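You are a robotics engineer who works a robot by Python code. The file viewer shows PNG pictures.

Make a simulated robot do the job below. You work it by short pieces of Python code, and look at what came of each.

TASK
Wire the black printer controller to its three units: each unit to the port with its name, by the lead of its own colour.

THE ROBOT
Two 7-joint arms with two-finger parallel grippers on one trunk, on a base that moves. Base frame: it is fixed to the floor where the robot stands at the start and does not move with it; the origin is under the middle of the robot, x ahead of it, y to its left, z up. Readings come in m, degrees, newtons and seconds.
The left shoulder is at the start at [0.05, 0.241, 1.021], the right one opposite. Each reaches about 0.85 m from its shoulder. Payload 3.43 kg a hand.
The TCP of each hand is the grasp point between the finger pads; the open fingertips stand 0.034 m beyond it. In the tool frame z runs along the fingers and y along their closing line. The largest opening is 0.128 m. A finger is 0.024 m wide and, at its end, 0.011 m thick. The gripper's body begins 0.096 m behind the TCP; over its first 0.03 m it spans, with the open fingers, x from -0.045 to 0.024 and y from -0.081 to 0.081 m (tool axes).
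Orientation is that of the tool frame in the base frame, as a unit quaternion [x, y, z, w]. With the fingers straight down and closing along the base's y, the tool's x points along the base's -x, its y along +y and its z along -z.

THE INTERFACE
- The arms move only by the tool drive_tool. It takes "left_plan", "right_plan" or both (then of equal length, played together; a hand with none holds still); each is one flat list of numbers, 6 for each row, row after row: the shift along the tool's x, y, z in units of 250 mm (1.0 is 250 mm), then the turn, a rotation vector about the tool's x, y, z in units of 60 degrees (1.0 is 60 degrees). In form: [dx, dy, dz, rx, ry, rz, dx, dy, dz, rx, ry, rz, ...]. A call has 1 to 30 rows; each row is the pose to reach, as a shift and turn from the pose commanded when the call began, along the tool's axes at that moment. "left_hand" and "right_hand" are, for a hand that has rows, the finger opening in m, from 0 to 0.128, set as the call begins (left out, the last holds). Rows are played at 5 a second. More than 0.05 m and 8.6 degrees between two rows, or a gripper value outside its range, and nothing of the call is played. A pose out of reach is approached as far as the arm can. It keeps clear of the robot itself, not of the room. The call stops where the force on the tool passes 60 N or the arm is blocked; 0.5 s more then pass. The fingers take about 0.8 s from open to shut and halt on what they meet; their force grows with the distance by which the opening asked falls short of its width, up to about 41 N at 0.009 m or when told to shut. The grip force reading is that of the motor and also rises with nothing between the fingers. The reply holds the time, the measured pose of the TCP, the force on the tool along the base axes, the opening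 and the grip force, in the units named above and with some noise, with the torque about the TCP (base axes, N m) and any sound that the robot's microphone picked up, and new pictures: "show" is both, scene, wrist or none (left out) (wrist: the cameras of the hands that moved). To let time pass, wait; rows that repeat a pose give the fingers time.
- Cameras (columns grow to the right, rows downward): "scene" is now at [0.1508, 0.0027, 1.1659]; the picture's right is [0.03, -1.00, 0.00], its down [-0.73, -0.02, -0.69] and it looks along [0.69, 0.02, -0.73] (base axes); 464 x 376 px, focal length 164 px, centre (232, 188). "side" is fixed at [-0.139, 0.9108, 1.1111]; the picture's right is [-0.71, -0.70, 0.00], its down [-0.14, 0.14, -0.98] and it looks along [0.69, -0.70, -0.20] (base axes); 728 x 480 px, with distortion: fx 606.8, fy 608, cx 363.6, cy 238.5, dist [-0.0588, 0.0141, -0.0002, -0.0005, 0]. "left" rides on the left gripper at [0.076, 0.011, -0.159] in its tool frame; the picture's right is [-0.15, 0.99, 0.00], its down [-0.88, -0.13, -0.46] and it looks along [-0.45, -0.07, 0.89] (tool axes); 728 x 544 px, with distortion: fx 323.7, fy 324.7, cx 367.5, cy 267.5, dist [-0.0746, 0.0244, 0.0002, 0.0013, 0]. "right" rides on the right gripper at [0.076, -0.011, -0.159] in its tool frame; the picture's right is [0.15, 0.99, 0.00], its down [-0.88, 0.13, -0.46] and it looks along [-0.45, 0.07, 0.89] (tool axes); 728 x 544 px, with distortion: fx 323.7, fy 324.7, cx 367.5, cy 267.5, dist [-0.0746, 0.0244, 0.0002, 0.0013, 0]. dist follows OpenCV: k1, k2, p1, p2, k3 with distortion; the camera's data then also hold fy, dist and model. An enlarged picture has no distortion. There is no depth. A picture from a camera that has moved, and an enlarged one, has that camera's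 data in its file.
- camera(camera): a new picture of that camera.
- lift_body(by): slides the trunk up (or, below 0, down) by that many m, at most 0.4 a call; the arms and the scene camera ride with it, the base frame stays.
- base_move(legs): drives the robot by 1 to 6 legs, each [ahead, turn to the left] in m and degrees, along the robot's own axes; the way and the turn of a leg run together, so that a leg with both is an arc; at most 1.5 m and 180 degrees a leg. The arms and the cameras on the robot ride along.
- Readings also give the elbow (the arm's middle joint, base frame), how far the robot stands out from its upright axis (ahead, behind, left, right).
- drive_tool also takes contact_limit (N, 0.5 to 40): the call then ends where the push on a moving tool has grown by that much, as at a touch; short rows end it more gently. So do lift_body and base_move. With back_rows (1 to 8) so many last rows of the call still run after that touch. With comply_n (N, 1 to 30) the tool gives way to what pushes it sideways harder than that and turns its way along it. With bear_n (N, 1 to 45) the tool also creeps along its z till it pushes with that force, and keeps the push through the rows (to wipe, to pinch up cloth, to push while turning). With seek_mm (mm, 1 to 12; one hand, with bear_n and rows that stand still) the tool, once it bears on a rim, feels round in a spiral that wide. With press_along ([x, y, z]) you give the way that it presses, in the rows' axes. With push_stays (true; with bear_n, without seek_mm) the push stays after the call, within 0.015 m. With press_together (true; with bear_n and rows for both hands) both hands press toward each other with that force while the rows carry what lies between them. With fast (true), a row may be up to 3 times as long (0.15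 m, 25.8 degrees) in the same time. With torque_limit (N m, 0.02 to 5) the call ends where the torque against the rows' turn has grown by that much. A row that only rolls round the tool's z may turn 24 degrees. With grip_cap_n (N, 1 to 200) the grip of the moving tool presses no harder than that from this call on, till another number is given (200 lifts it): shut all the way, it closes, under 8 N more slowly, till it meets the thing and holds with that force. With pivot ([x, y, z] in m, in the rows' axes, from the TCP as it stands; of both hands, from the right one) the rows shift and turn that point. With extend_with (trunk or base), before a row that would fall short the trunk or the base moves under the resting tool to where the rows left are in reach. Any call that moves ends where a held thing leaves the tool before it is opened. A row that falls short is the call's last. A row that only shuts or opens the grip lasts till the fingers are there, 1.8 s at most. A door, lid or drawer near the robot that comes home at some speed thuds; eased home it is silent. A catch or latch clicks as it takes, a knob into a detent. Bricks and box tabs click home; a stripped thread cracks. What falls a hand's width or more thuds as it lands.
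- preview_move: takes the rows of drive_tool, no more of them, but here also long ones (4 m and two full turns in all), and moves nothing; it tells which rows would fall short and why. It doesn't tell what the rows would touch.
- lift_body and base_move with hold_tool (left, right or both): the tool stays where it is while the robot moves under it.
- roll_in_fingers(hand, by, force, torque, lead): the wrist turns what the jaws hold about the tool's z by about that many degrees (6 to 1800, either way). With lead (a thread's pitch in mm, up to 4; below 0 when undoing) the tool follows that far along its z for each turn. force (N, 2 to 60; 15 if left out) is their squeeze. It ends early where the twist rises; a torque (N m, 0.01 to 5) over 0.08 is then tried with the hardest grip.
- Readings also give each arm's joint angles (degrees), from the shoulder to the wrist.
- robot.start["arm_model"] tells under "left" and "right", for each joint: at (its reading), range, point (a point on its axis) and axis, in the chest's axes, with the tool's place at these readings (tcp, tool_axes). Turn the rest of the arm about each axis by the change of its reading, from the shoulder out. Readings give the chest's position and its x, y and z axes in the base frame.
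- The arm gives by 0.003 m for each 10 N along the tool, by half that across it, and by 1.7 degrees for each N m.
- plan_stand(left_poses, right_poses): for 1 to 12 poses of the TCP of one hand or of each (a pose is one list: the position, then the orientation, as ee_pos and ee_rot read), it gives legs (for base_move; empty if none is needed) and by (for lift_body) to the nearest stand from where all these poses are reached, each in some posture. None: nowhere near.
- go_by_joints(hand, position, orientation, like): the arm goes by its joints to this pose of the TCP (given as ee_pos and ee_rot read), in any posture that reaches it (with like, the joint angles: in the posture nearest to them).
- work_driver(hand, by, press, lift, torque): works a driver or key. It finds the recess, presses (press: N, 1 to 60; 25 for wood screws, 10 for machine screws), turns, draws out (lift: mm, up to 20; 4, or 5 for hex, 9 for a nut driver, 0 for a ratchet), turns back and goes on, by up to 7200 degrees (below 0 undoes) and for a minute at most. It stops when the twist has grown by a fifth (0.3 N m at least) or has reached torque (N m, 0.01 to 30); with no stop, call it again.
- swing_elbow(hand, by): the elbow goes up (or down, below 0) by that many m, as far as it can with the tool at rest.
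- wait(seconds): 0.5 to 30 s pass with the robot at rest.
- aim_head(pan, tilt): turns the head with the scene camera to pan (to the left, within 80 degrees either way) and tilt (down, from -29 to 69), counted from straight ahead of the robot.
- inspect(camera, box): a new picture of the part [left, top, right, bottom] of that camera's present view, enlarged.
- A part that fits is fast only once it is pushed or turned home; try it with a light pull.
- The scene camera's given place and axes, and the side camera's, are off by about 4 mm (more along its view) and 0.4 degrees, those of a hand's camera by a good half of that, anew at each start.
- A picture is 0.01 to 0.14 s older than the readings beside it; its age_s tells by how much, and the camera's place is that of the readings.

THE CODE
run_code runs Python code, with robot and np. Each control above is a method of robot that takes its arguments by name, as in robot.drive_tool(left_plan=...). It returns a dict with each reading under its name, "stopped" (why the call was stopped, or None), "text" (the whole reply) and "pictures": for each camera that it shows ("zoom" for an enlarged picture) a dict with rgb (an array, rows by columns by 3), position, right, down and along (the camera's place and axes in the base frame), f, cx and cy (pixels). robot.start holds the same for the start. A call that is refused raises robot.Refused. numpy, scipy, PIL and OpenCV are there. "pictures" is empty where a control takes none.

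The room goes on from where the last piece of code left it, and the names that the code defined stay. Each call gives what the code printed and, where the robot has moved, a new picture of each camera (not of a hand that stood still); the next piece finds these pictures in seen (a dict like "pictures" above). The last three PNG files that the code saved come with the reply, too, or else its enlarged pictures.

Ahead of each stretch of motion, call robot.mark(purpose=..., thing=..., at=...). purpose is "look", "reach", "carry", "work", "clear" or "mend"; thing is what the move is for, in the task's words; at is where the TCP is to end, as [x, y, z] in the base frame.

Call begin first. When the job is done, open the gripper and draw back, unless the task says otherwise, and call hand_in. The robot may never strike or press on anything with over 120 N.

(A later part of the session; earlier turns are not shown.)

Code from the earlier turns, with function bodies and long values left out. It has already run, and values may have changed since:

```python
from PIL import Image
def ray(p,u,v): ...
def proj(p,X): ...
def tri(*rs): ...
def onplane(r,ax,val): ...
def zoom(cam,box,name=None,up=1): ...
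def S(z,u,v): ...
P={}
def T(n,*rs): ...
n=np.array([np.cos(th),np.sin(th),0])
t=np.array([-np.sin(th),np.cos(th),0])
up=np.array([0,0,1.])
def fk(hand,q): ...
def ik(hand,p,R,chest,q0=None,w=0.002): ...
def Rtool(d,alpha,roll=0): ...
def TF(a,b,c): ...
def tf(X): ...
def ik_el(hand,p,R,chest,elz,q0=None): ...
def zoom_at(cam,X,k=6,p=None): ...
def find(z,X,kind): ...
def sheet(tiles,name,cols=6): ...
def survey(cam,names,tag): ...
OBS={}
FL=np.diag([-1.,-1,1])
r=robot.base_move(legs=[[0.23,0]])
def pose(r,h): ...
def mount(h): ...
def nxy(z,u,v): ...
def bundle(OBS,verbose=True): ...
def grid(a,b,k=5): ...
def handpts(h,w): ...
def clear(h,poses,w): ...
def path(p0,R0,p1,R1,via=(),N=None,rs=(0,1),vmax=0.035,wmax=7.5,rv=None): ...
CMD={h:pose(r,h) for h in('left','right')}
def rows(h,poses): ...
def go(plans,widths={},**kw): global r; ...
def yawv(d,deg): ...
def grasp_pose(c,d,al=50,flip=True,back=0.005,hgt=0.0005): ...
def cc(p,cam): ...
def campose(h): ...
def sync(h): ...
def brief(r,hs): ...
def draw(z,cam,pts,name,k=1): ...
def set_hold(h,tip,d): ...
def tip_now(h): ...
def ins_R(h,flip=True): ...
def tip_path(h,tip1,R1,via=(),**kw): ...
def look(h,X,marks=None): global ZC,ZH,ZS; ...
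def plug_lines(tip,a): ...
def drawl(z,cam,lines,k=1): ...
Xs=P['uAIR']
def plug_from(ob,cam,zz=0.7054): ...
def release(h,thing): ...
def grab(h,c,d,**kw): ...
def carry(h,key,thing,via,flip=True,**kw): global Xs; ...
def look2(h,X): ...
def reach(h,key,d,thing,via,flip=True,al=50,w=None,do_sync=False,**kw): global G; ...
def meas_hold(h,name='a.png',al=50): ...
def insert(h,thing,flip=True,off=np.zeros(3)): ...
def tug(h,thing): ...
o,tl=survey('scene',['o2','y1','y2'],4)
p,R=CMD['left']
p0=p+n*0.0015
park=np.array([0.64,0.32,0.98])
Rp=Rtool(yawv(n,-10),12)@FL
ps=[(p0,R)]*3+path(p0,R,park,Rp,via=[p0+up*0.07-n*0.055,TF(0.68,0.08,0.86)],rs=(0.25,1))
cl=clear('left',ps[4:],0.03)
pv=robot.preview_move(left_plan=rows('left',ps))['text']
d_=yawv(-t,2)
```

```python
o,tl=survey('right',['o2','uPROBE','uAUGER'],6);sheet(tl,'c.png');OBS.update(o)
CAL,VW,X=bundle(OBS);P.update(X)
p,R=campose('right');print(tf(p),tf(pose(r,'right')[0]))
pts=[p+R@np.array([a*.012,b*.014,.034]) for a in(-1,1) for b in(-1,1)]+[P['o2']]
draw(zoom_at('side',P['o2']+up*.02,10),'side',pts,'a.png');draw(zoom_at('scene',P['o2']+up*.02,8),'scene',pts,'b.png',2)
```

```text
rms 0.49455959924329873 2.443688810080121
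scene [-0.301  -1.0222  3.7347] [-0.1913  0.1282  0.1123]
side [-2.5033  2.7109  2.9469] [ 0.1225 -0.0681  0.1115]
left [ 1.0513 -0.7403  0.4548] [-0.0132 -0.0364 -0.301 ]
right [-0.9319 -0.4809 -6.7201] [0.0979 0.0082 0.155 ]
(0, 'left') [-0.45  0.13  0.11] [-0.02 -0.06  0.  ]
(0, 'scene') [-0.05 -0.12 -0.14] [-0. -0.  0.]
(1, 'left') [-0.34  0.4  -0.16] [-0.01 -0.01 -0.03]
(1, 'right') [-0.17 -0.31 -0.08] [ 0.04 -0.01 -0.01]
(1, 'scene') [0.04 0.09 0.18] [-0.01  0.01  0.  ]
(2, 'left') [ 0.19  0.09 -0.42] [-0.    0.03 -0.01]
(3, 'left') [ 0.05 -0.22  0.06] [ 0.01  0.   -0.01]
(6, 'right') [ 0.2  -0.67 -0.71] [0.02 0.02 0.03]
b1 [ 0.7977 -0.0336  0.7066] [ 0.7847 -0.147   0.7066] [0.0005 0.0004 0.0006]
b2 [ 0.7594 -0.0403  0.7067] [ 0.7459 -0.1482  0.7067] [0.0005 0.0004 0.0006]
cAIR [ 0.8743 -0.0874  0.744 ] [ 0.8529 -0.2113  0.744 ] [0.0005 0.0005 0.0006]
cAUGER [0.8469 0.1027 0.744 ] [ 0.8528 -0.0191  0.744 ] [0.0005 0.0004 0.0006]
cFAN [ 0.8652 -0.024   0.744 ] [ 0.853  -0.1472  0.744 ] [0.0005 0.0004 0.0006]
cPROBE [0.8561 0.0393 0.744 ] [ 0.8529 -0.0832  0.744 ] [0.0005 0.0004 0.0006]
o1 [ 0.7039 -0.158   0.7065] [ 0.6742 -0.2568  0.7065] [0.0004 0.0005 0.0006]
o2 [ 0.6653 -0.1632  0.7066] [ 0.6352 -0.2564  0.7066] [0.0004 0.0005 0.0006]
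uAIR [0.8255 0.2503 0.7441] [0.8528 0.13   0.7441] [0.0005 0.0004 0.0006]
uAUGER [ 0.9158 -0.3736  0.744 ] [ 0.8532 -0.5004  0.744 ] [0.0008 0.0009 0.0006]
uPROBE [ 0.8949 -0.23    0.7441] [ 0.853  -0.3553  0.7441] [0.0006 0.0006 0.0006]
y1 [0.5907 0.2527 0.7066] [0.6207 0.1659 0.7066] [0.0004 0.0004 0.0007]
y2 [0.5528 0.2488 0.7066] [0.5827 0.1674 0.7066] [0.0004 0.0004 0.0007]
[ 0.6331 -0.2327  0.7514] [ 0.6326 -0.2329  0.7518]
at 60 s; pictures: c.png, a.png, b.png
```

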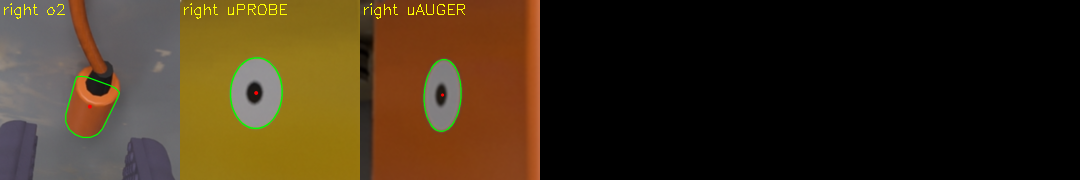

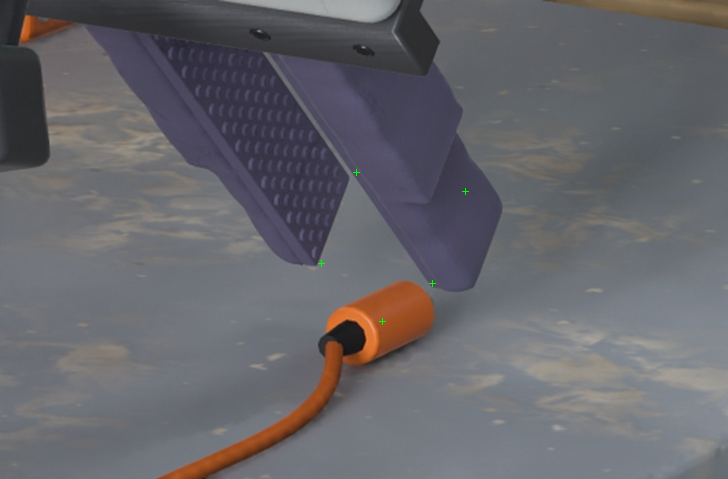

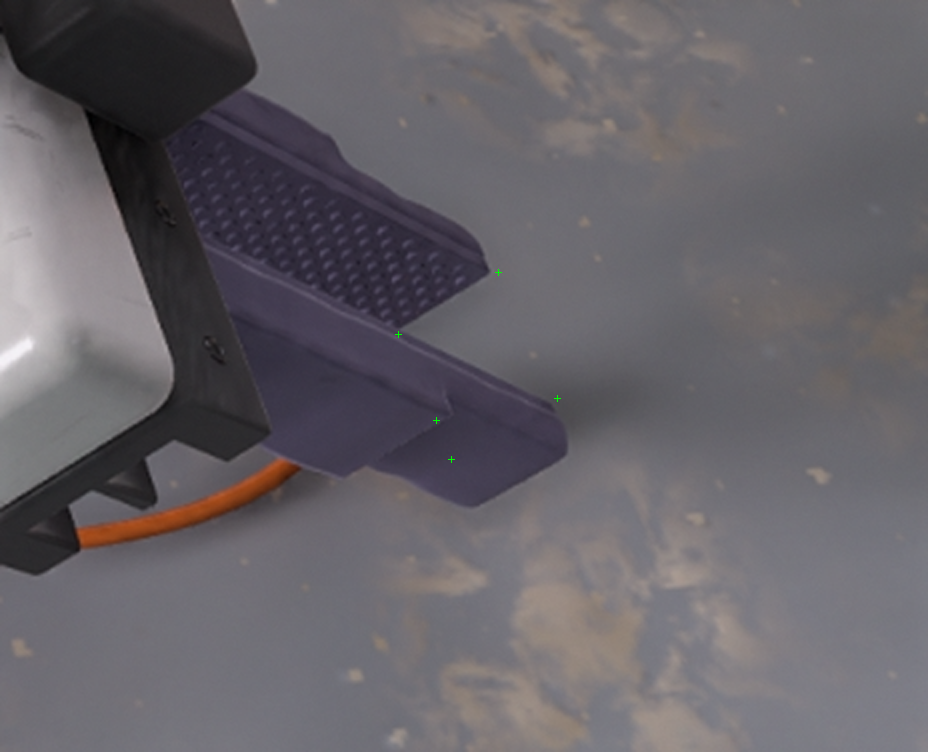

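```python
del OBS[(6,'right','o2')]
CAL,VW,X=bundle(OBS,False);P.update(X);print(CAL['right'],tf(P['o2']),tf(P['uAUGER']))
if grab('right',P['o2'],d_,al=48,flip=False,back=0.0065,hgt=0.0024):
    p,R=campose('right');A=np.radians(48);RF=R@FL
    a=RF@np.array([np.cos(A),0,np.sin(A)]);w=RF@np.array([np.sin(A),0,-np.cos(A)])
    set_hold('right',p+RF@np.array([-0.012,0,0.034])+w*0.0046+a*(0.020+0.0092),a)
    L=plug_lines(*tip_now('right'))
    Image.fromarray(drawl(zoom('right',[300,185,440,290]),'right',L)).save('a.png')
    Image.fromarray(drawl(zoom_at('side',P['o2'],12),'side',L)).save('b.png');Image.fromarray(drawl(zoom_at('scene',P['o2'],12),'scene',L,2)).save('c.png')
```

```text
[-0.0006 -0.0001 -0.0063  0.003  -0.0006  0.0017] [ 0.6351 -0.2564  0.7059] [ 0.853  -0.5002  0.7436]
t 61.3 stopped None
right tf [ 0.6348 -0.2321  0.732 ] err mm [ 0.5  0.5 -0.2] deg [ 0.31 -0.06  0.29] F [-0.7  0.1 -0.1] w 0.0277 0.1 q [99.2, -2.5, -125.1, 90.1, -89.8, 101.5, -12.3] el [0.5908, -0.215, 1.0584]
t 62.6 stopped None
right tf [ 0.6342 -0.233   0.7337] err mm [-0.1 -0.4  1.7] deg [-0.06  0.08 -0.05] F [-0.5  0.6  1.4] w 0.0122 40.8 q [99.3, -2.3, -125.2, 90.2, -89.9, 101.5, -12.2] el [0.5876, -0.2126, 1.0596]
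  > left_mean force: [0.09, 0.31, 0.1]
  > right_mean force: [0.03, 0.31, -0.06]
at 63 s; pictures: scene, right, side, a.png, b.png, c.png
```

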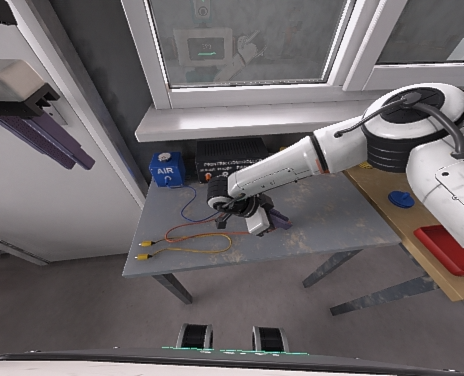

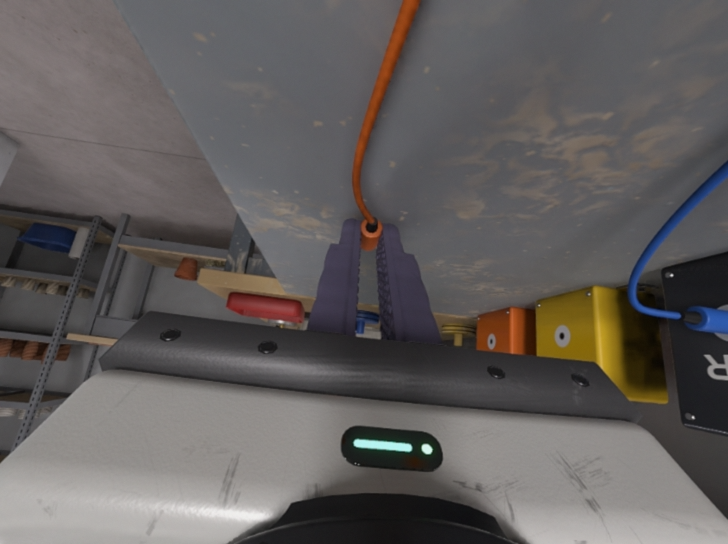

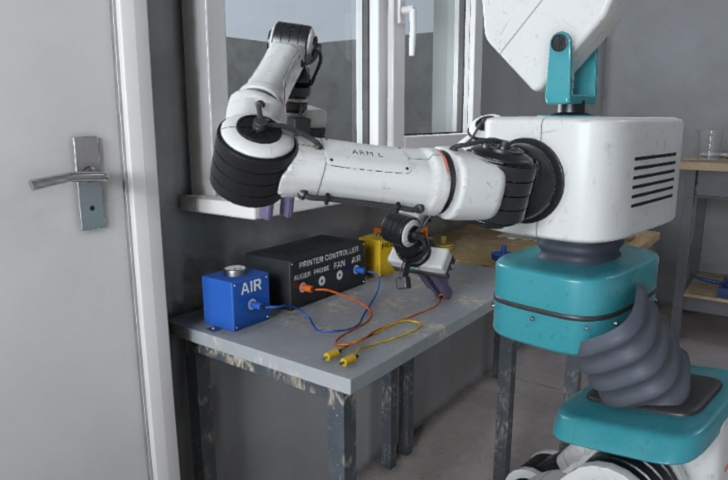

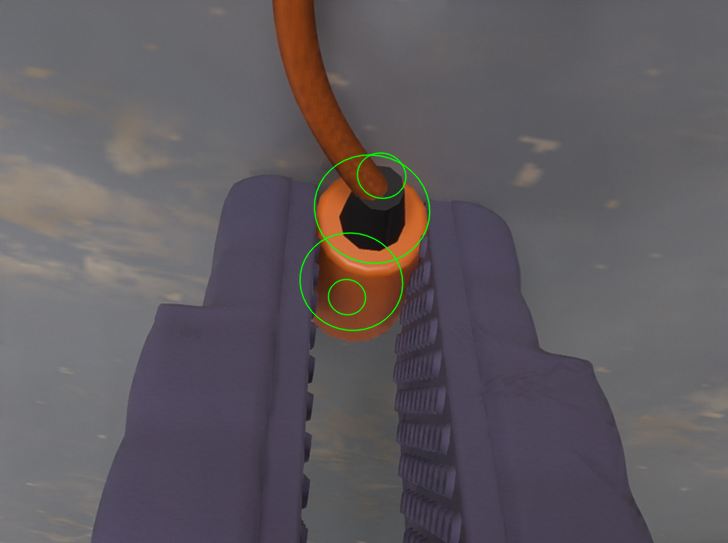

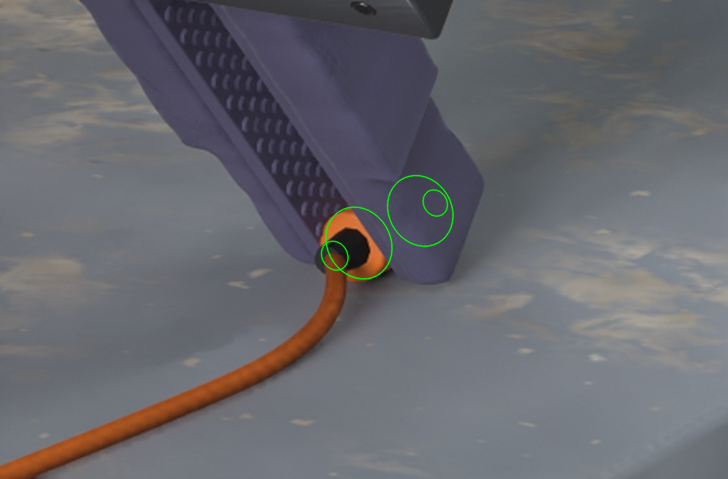

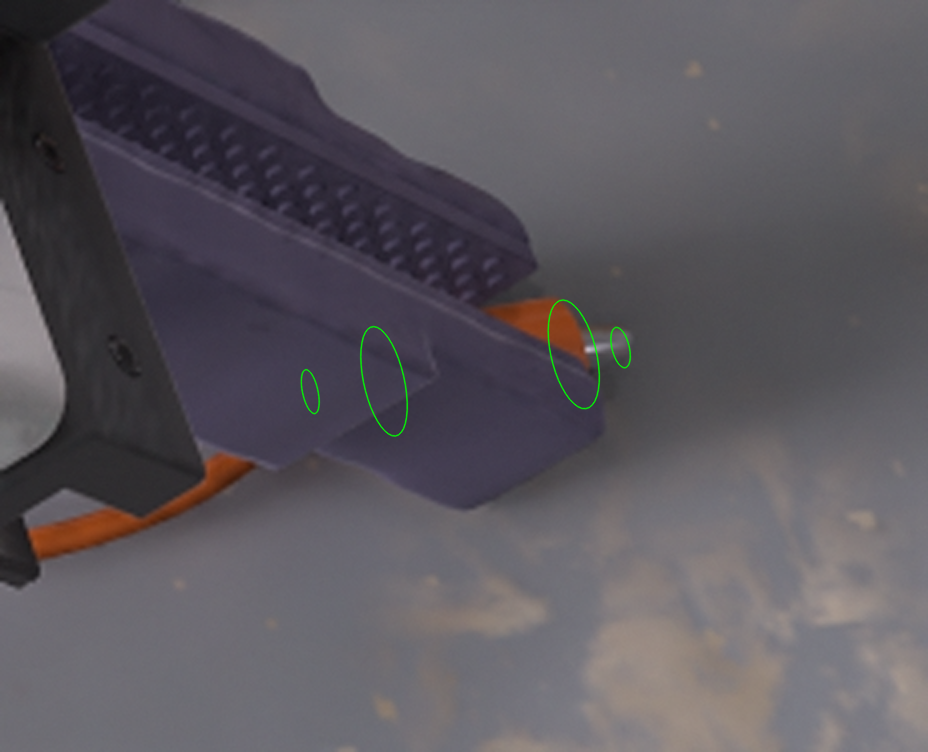

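```python
tp,a=tip_now('right');set_hold('right',tp+up*0.0013-a*0.0005,a);tp=tip_now('right')[0]
carry('right','uAUGER','orange lead, second plug to the AUGER unit',[tp+up*0.06,TF(0.72,-0.45,0.765),P['uAUGER']-n*0.06+up*0.003],flip=False)
```

```text
19 {('fing', 'auger'): (np.float64(0.0204), 18)}
every row is in reach
t 66.8 stopped None
right tf [ 0.8    -0.4998  0.7671] err mm [-0.1  0.4 -2.3] deg [-0.04  0.15 -0.36] F [0.  0.  0.4] w 0.0122 41.1 q [101.7, 63.3, -123.9, 93.1, -121.7, 24.4, -133.3] el [0.44, -0.5119, 1.0462]
tip-socket mm [-7.1644  0.1284 -2.4119] [ 1.     -0.0063 -0.0026]
at 67 s; pictures: scene, right, side, a.png, b.png, c.png
```

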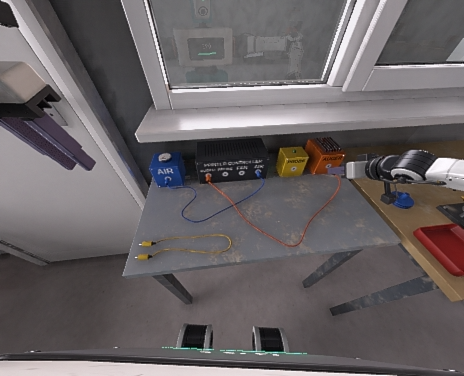

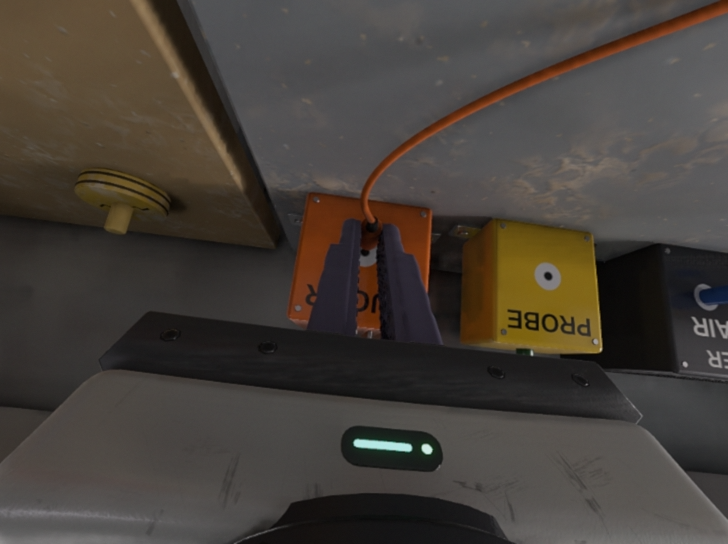

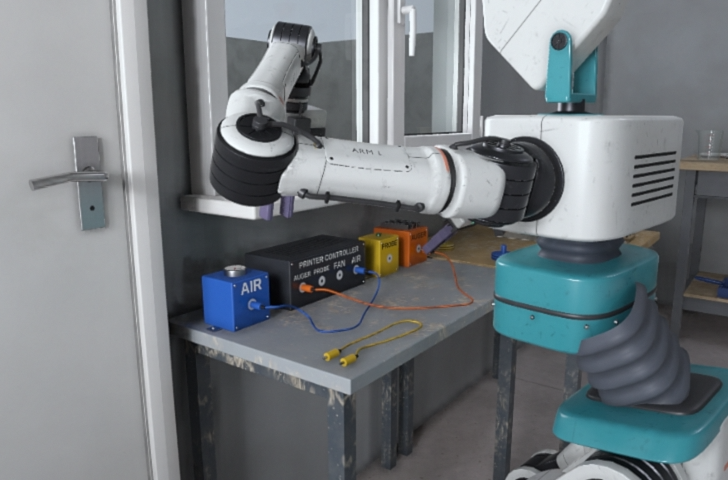

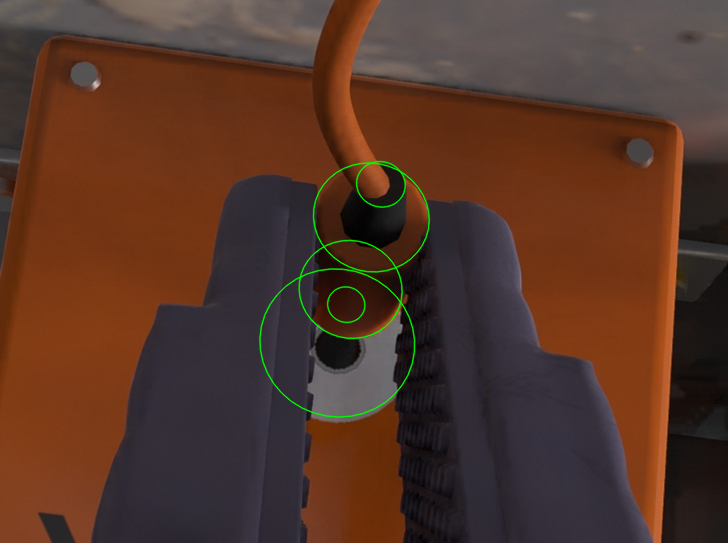

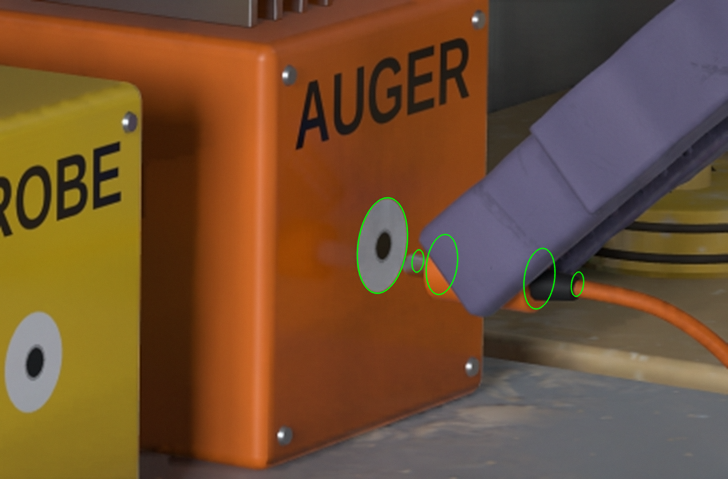

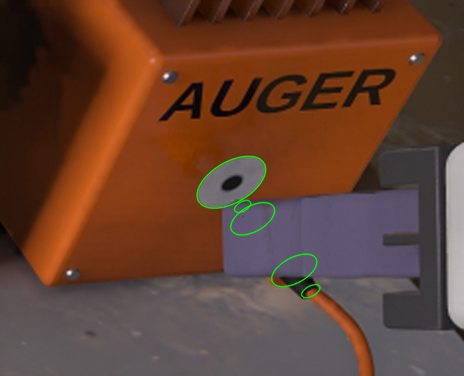

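```python
insert('right',"orange plug into the AUGER unit",flip=False,off=up*0.0007)
if 'snap' in r['text'] and not r['stopped']: tug('right',"light pull on the orange plug in the AUGER unit")
look2('right',Xs)
o,tl=survey('scene',['y1','y2'],4)
for k_,ob in o.items(): print(k_,tf(plug_from(ob,'scene',0.7059)),tf(P[k_[2]]))
```

```text
t 68.9 stopped None
right tf [ 0.8167 -0.501   0.7712] err mm [-5.9 -0.8  1.1] deg [0.02 0.39 0.18] F [-11.2   1.2   1.4] w 0.0122 40.9 q [102.1, 60.1, -124.7, 88.7, -115.1, 23.0, -138.4] el [0.4496, -0.5023, 1.0494]
  > heard: snap
e [ 9.3848 -0.6158  1.5142]
t 69.8 stopped None
right tf [ 0.8175 -0.501   0.7703] err mm [ 3.5 -0.7  0.2] deg [-0.11 -0.43  0.28] F [ 6.9 -0.2 -1.7] w 0.0122 40.6 q [101.4, 61.0, -123.8, 89.7, -118.6, 22.8, -136.0] el [0.4483, -0.5069, 1.043]
  > left_mean force: [0.13, -0.63, -0.01]
  > right_mean force: [6.63, -0.6, -2.11]
tip-socket mm [10.624  -0.5501  1.253 ]
tip-socket mm [10.624  -0.5501  1.253 ] [1.     0.0049 0.0075]
(4, 'scene', 'y1') [0.6209 0.1661 0.7059] [0.6207 0.166  0.706 ]
(4, 'scene', 'y2') [0.583  0.1677 0.7059] [0.5827 0.1675 0.7059]
at 70 s; pictures: scene, right, side, a.png, b.png, c.png
```

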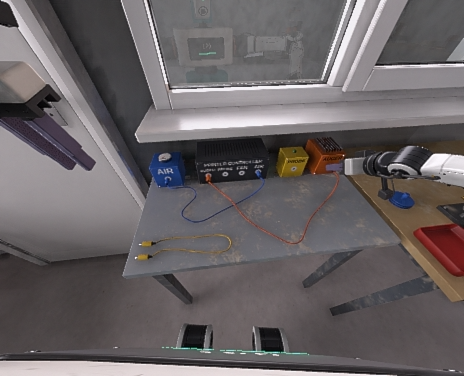

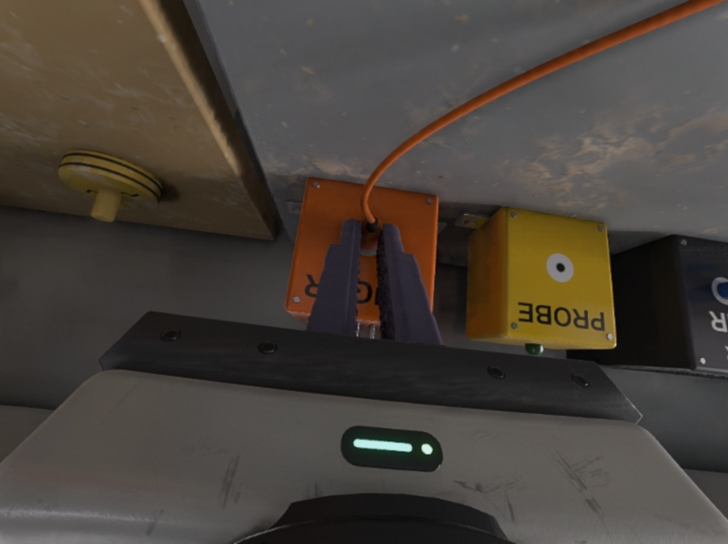

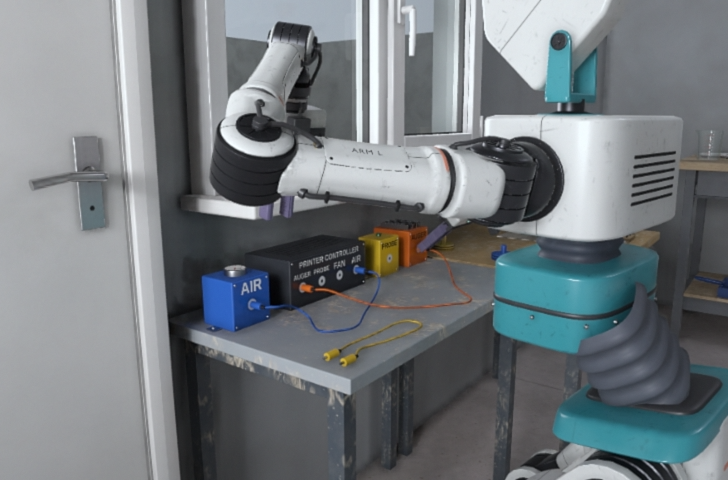

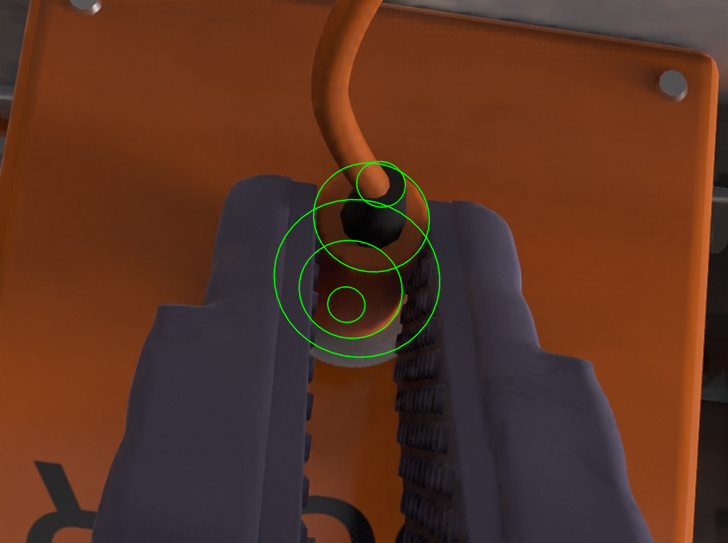

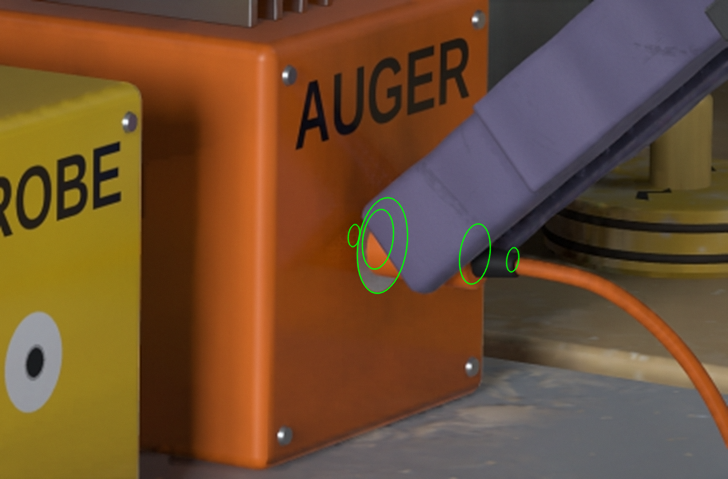

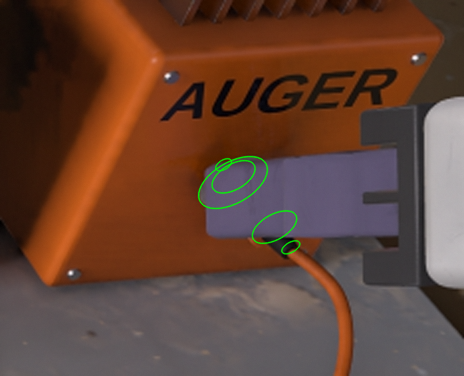

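```python
release('right',"orange plug in the AUGER unit")
Image.fromarray(zoom_at('side',P['uAUGER'],10)['rgb']).save('b.png')
d_=yawv(t,-2.5)
reach('right','y1',d_,'yellow lead, first plug',[TF(0.68,-0.45,0.87)],vmax=0.042)
```

```text
t 71.4 stopped None
right tf [ 0.7923 -0.5005  0.798 ] err mm [-1.2 -0.2 -0.1] deg [-0.01 -0.15  0.22] F [ 0.5  0.3 -0.5] w 0.0282 0.0 q [106.4, 66.3, -123.7, 96.4, -116.2, 27.6, -139.4] el [0.4209, -0.5193, 1.0509]
30 {('fing', 'auger'): (np.float64(0.0314), 0)}
every row is in reach
t 77.8 stopped None
right tf [0.6165 0.1405 0.7528] err mm [-3.2 -2.2  1.1] deg [ 0.2  -0.32  0.05] F [ 0.9 -0.1  0. ] w 0.0282 0.1 q [90.7, 1.3, -111.7, 93.3, -80.8, 18.5, -12.2] el [0.5953, -0.232, 1.013]
(9, 'right', 'y1') [0.6216 0.1659 0.7054] [0.6207 0.166  0.706 ]
at 78 s; pictures: scene, right, side, b.png, a.png
```

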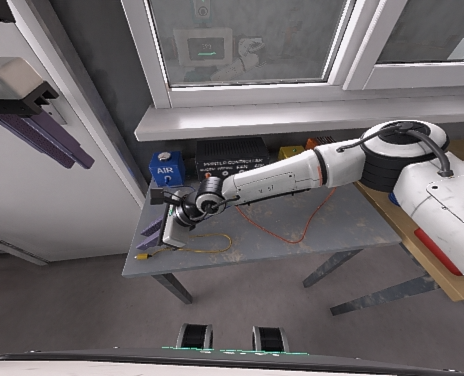

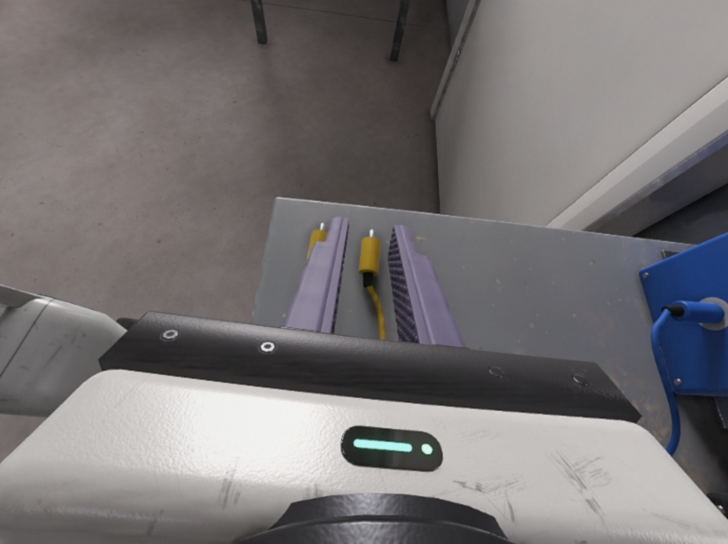

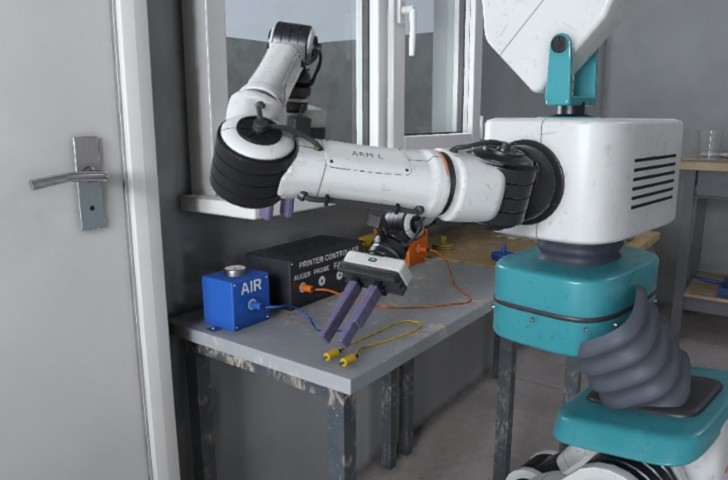

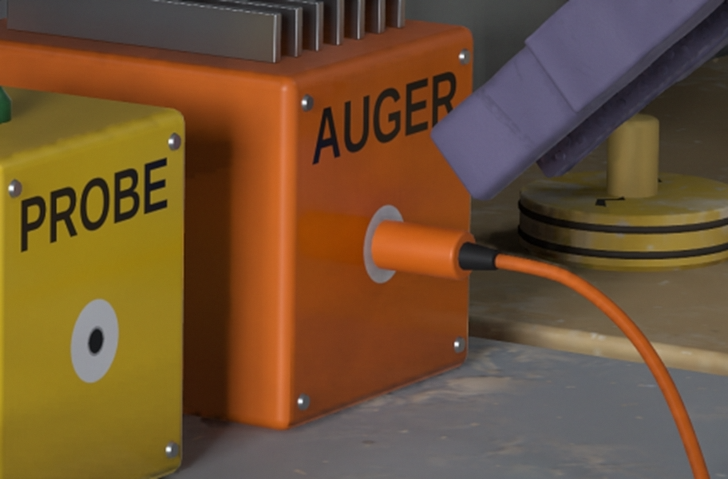

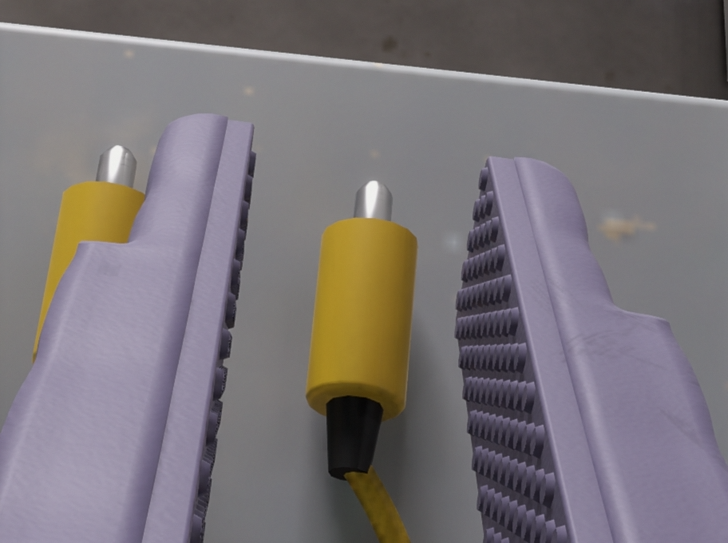

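```python
if grab('right',TF(0.6212,0.166,0.7059),d_,back=0.0055,hgt=0.0024): meas_hold('right')
Image.fromarray(drawl(zoom_at('side',P['y1'],12),'side',plug_lines(*tip_now('right')))).save('b.png')
```

```text
t 79.4 stopped None
right tf [0.6204 0.1427 0.7327] err mm [0.2 0.6 1.1] deg [-0.25  0.25  0.11] F [ 0.2 -0.2 -0.3] w 0.0282 0.1 q [87.0, 0.6, -111.7, 90.0, -79.8, 19.2, -16.0] el [0.594, -0.2257, 0.9941]
t 80.2 stopped None
right tf [0.621  0.1427 0.7318] err mm [0.8 0.5 0.3] deg [-0.03 -0.11 -0.1 ] F [ 1.4 -0.9  2.6] w 0.0122 40.9 q [87.1, 0.6, -111.8, 90.0, -80.0, 19.1, -15.9] el [0.594, -0.2257, 0.9941]
  > left_mean force: [0.1, 0.1, -0.03]
  > right_mean force: [1.16, -0.57, 2.25]
front ahead of low corner 0.018899999999999972
(array([0.0096, 0.    , 0.0526]), array([0.6428, 0.    , 0.766 ]))
at 80 s; pictures: scene, right, side, a.png, b.png
```

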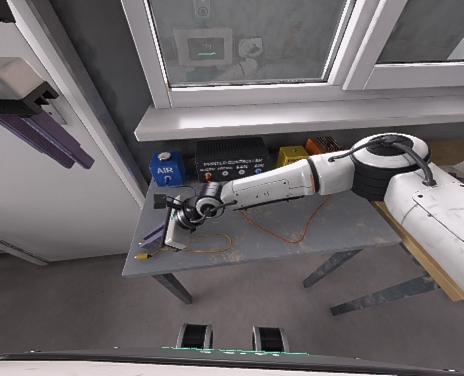

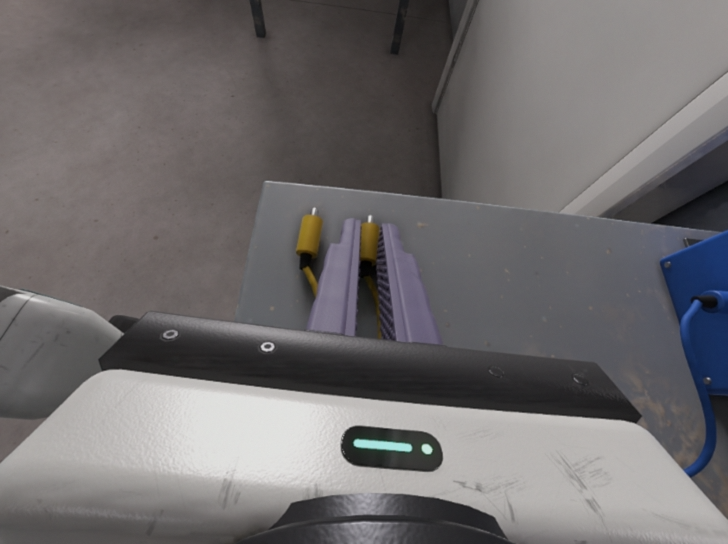

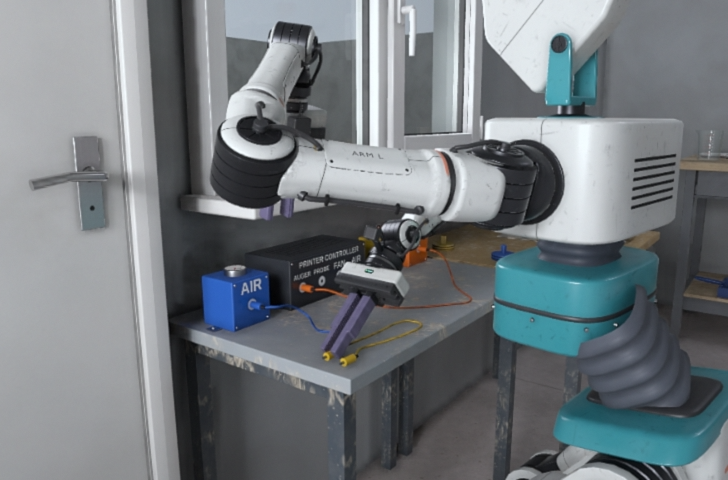

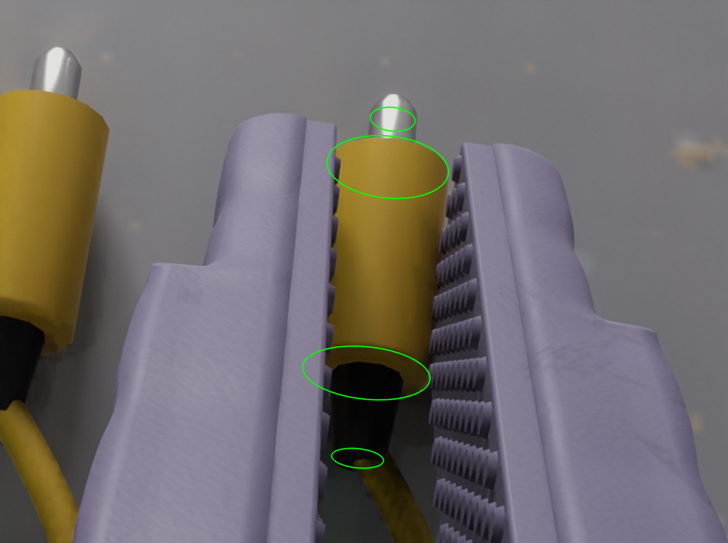

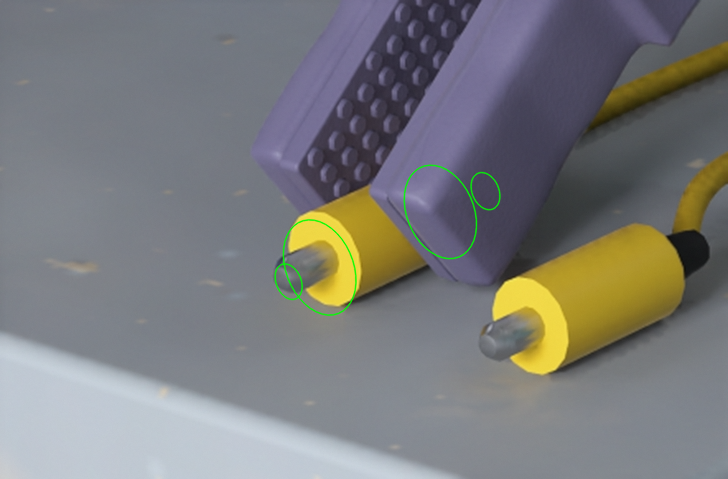

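```python
tp,a=tip_now('right');set_hold('right',tp+up*0.0007,a);tp=tip_now('right')[0]
carry('right','uPROBE','yellow lead, first plug to the PROBE unit',[tp+up*0.11-t*0.02,TF(0.66,-0.20,0.83),P['uPROBE']-n*0.08+up*0.006],vmax=0.036)
```

```text
32 {('fing', 'probe'): (np.float64(0.0207), 31)}
Traceback (most recent call last):
  File "code45", line 3, in <module>
    carry('right','uPROBE','yellow lead, first plug to the PROBE unit',[tp+up*0.11-t*0.02,TF(0.66,-0.20,0.83),P['uPROBE']-n*0.08+up*0.006],vmax=0.036)
    ~~~~~^^^^^^^^^^^^^^^^^^^^^^^^^^^^^^^^^^^^^^^^^^^^^^^^^^^^^^^^^^^^^^^^^^^^^^^^^^^^^^^^^^^^^^^^^^^^^^^^^^^^^^^^^^^^^^^^^^^^^^^^^^^^^^^^^^^^^^^^^^^^^
  File "code30", line 6, in carry
    cl=clear(h,ps,0.013);print(len(ps),cl);pv=robot.preview_move(**{h+'_plan':rows(h,ps)})['text'];print(pv)
                                              ~~~~~~~~~~~~~~~~~~^^^^^^^^^^^^^^^^^^^^^^^^^^
Refused: plan must be a list of 6 to 180 entries
at 80 s; pictures: none, as the robot has not moved
```

```python
carry('right','uPROBE','yellow lead, first plug to the PROBE unit',[tp+up*0.11-t*0.02,TF(0.66,-0.20,0.83),P['uPROBE']-n*0.08+up*0.006],N=30)
```

```text
30 {('fing', 'probe'): (np.float64(0.0207), 29)}
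every row is in reach
t 86.6 stopped None
right tf [ 0.8012 -0.3543  0.767 ] err mm [ 1.8  0.9 -2.5] deg [0.24 0.01 0.21] F [ 0.9 -0.2  0.2] w 0.0122 41.4 q [85.8, 54.6, -103.6, 107.2, -146.5, 46.2, 71.7] el [0.48, -0.4854, 0.9992]
tip-socket mm [-5.2022  1.134  -2.5001] [ 1.      0.0037 -0.0002]
at 87 s; pictures: scene, right, side, a.png, b.png, c.png
```

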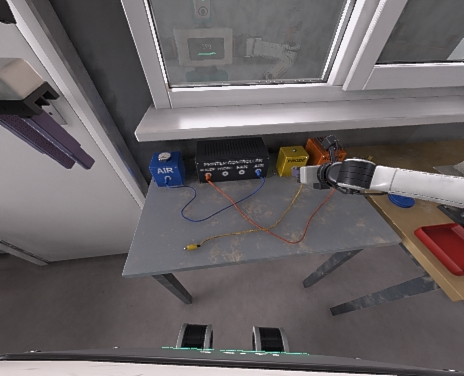

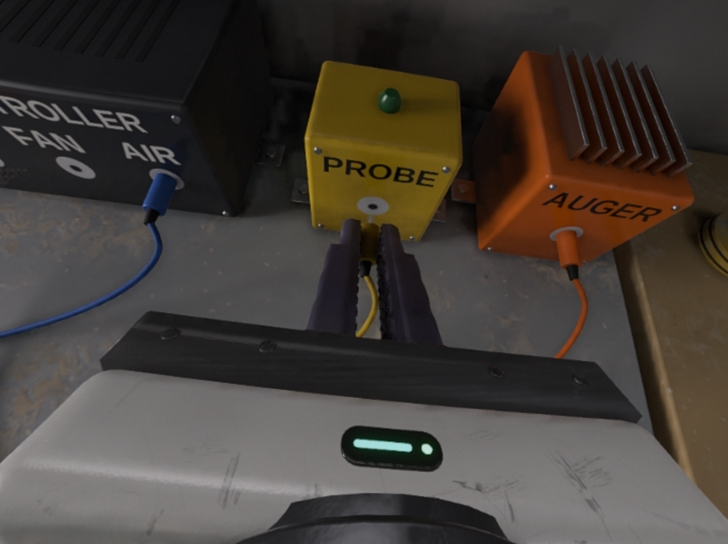

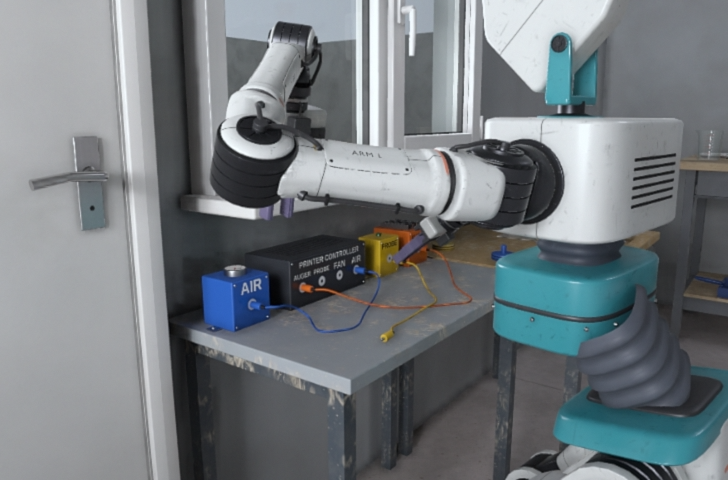

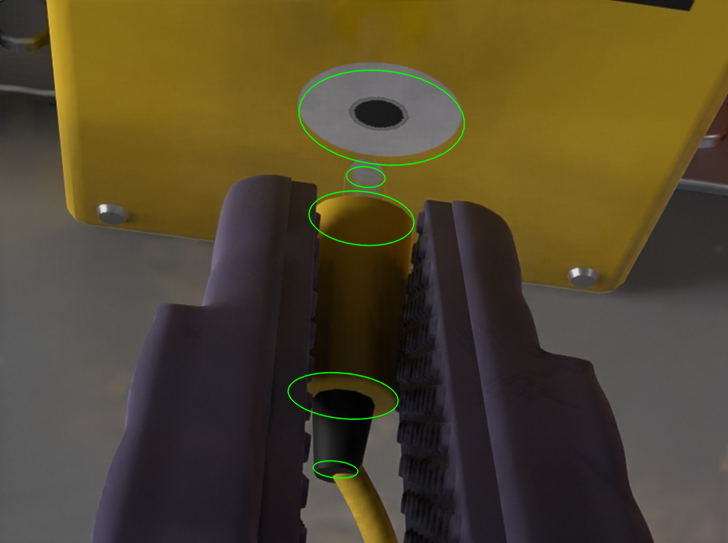

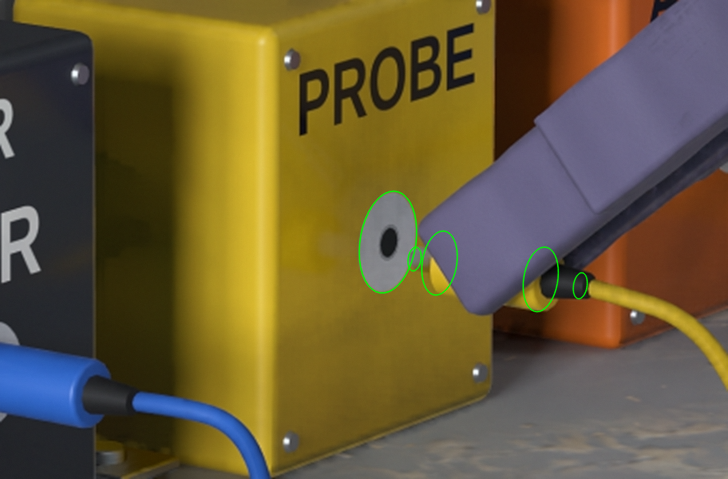

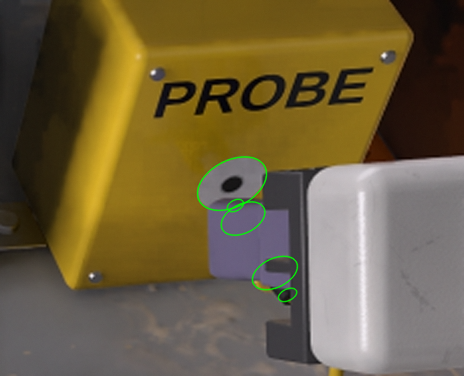

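```python
insert('right',"yellow plug into the PROBE unit",off=n*0.0012)
if 'snap' in r['text'] and not r['stopped']: tug('right',"light pull on the yellow plug in the PROBE unit")
look2('right',Xs)
sc=robot.camera(camera='scene')['pictures']['scene'];P['y2']=onplane(ray(cc(sc,'scene'),192,247),2,0.7059)
o,tl=survey('scene',['y2'],4);P['y2']=plug_from(o[(4,'scene','y2')],'scene',0.7059);print(tf(P['y2']))
zy=zoom_at('scene',P['y2'],8);draw(zy,'scene',[P['y2']],'c.png',2)
```

```text
t 88.8 stopped None
right tf [ 0.8176 -0.3563  0.7709] err mm [-5.5 -1.1  1.4] deg [-0.2   0.48  0.12] F [-8.8  0.4  0.6] w 0.0122 41.1 q [86.4, 52.1, -103.2, 103.2, -143.3, 45.6, 68.9] el [0.4857, -0.4761, 1.0023]
  > heard: snap
e [10.9534 -1.056   1.0131]
t 89.7 stopped None
right tf [ 0.8182 -0.3557  0.7714] err mm [ 2.7 -0.5  1.9] deg [-0.34 -0.36  0.1 ] F [ 6.3  0.4 -2.3] w 0.0121 40.8 q [86.8, 52.3, -104.5, 103.8, -145.5, 45.2, 71.0] el [0.489, -0.4762, 1.0054]
  > left_mean force: [-0.33, -0.07, -0.09]
  > right_mean force: [5.32, 0.53, -2.0]
tip-socket mm [12.0059 -0.5799  2.1897]
tip-socket mm [12.0059 -0.5799  2.1897] [1.     0.0018 0.0062]
[0.5955 0.029  0.7059]
at 90 s; pictures: scene, right, side, a.png, b.png, c.png
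```

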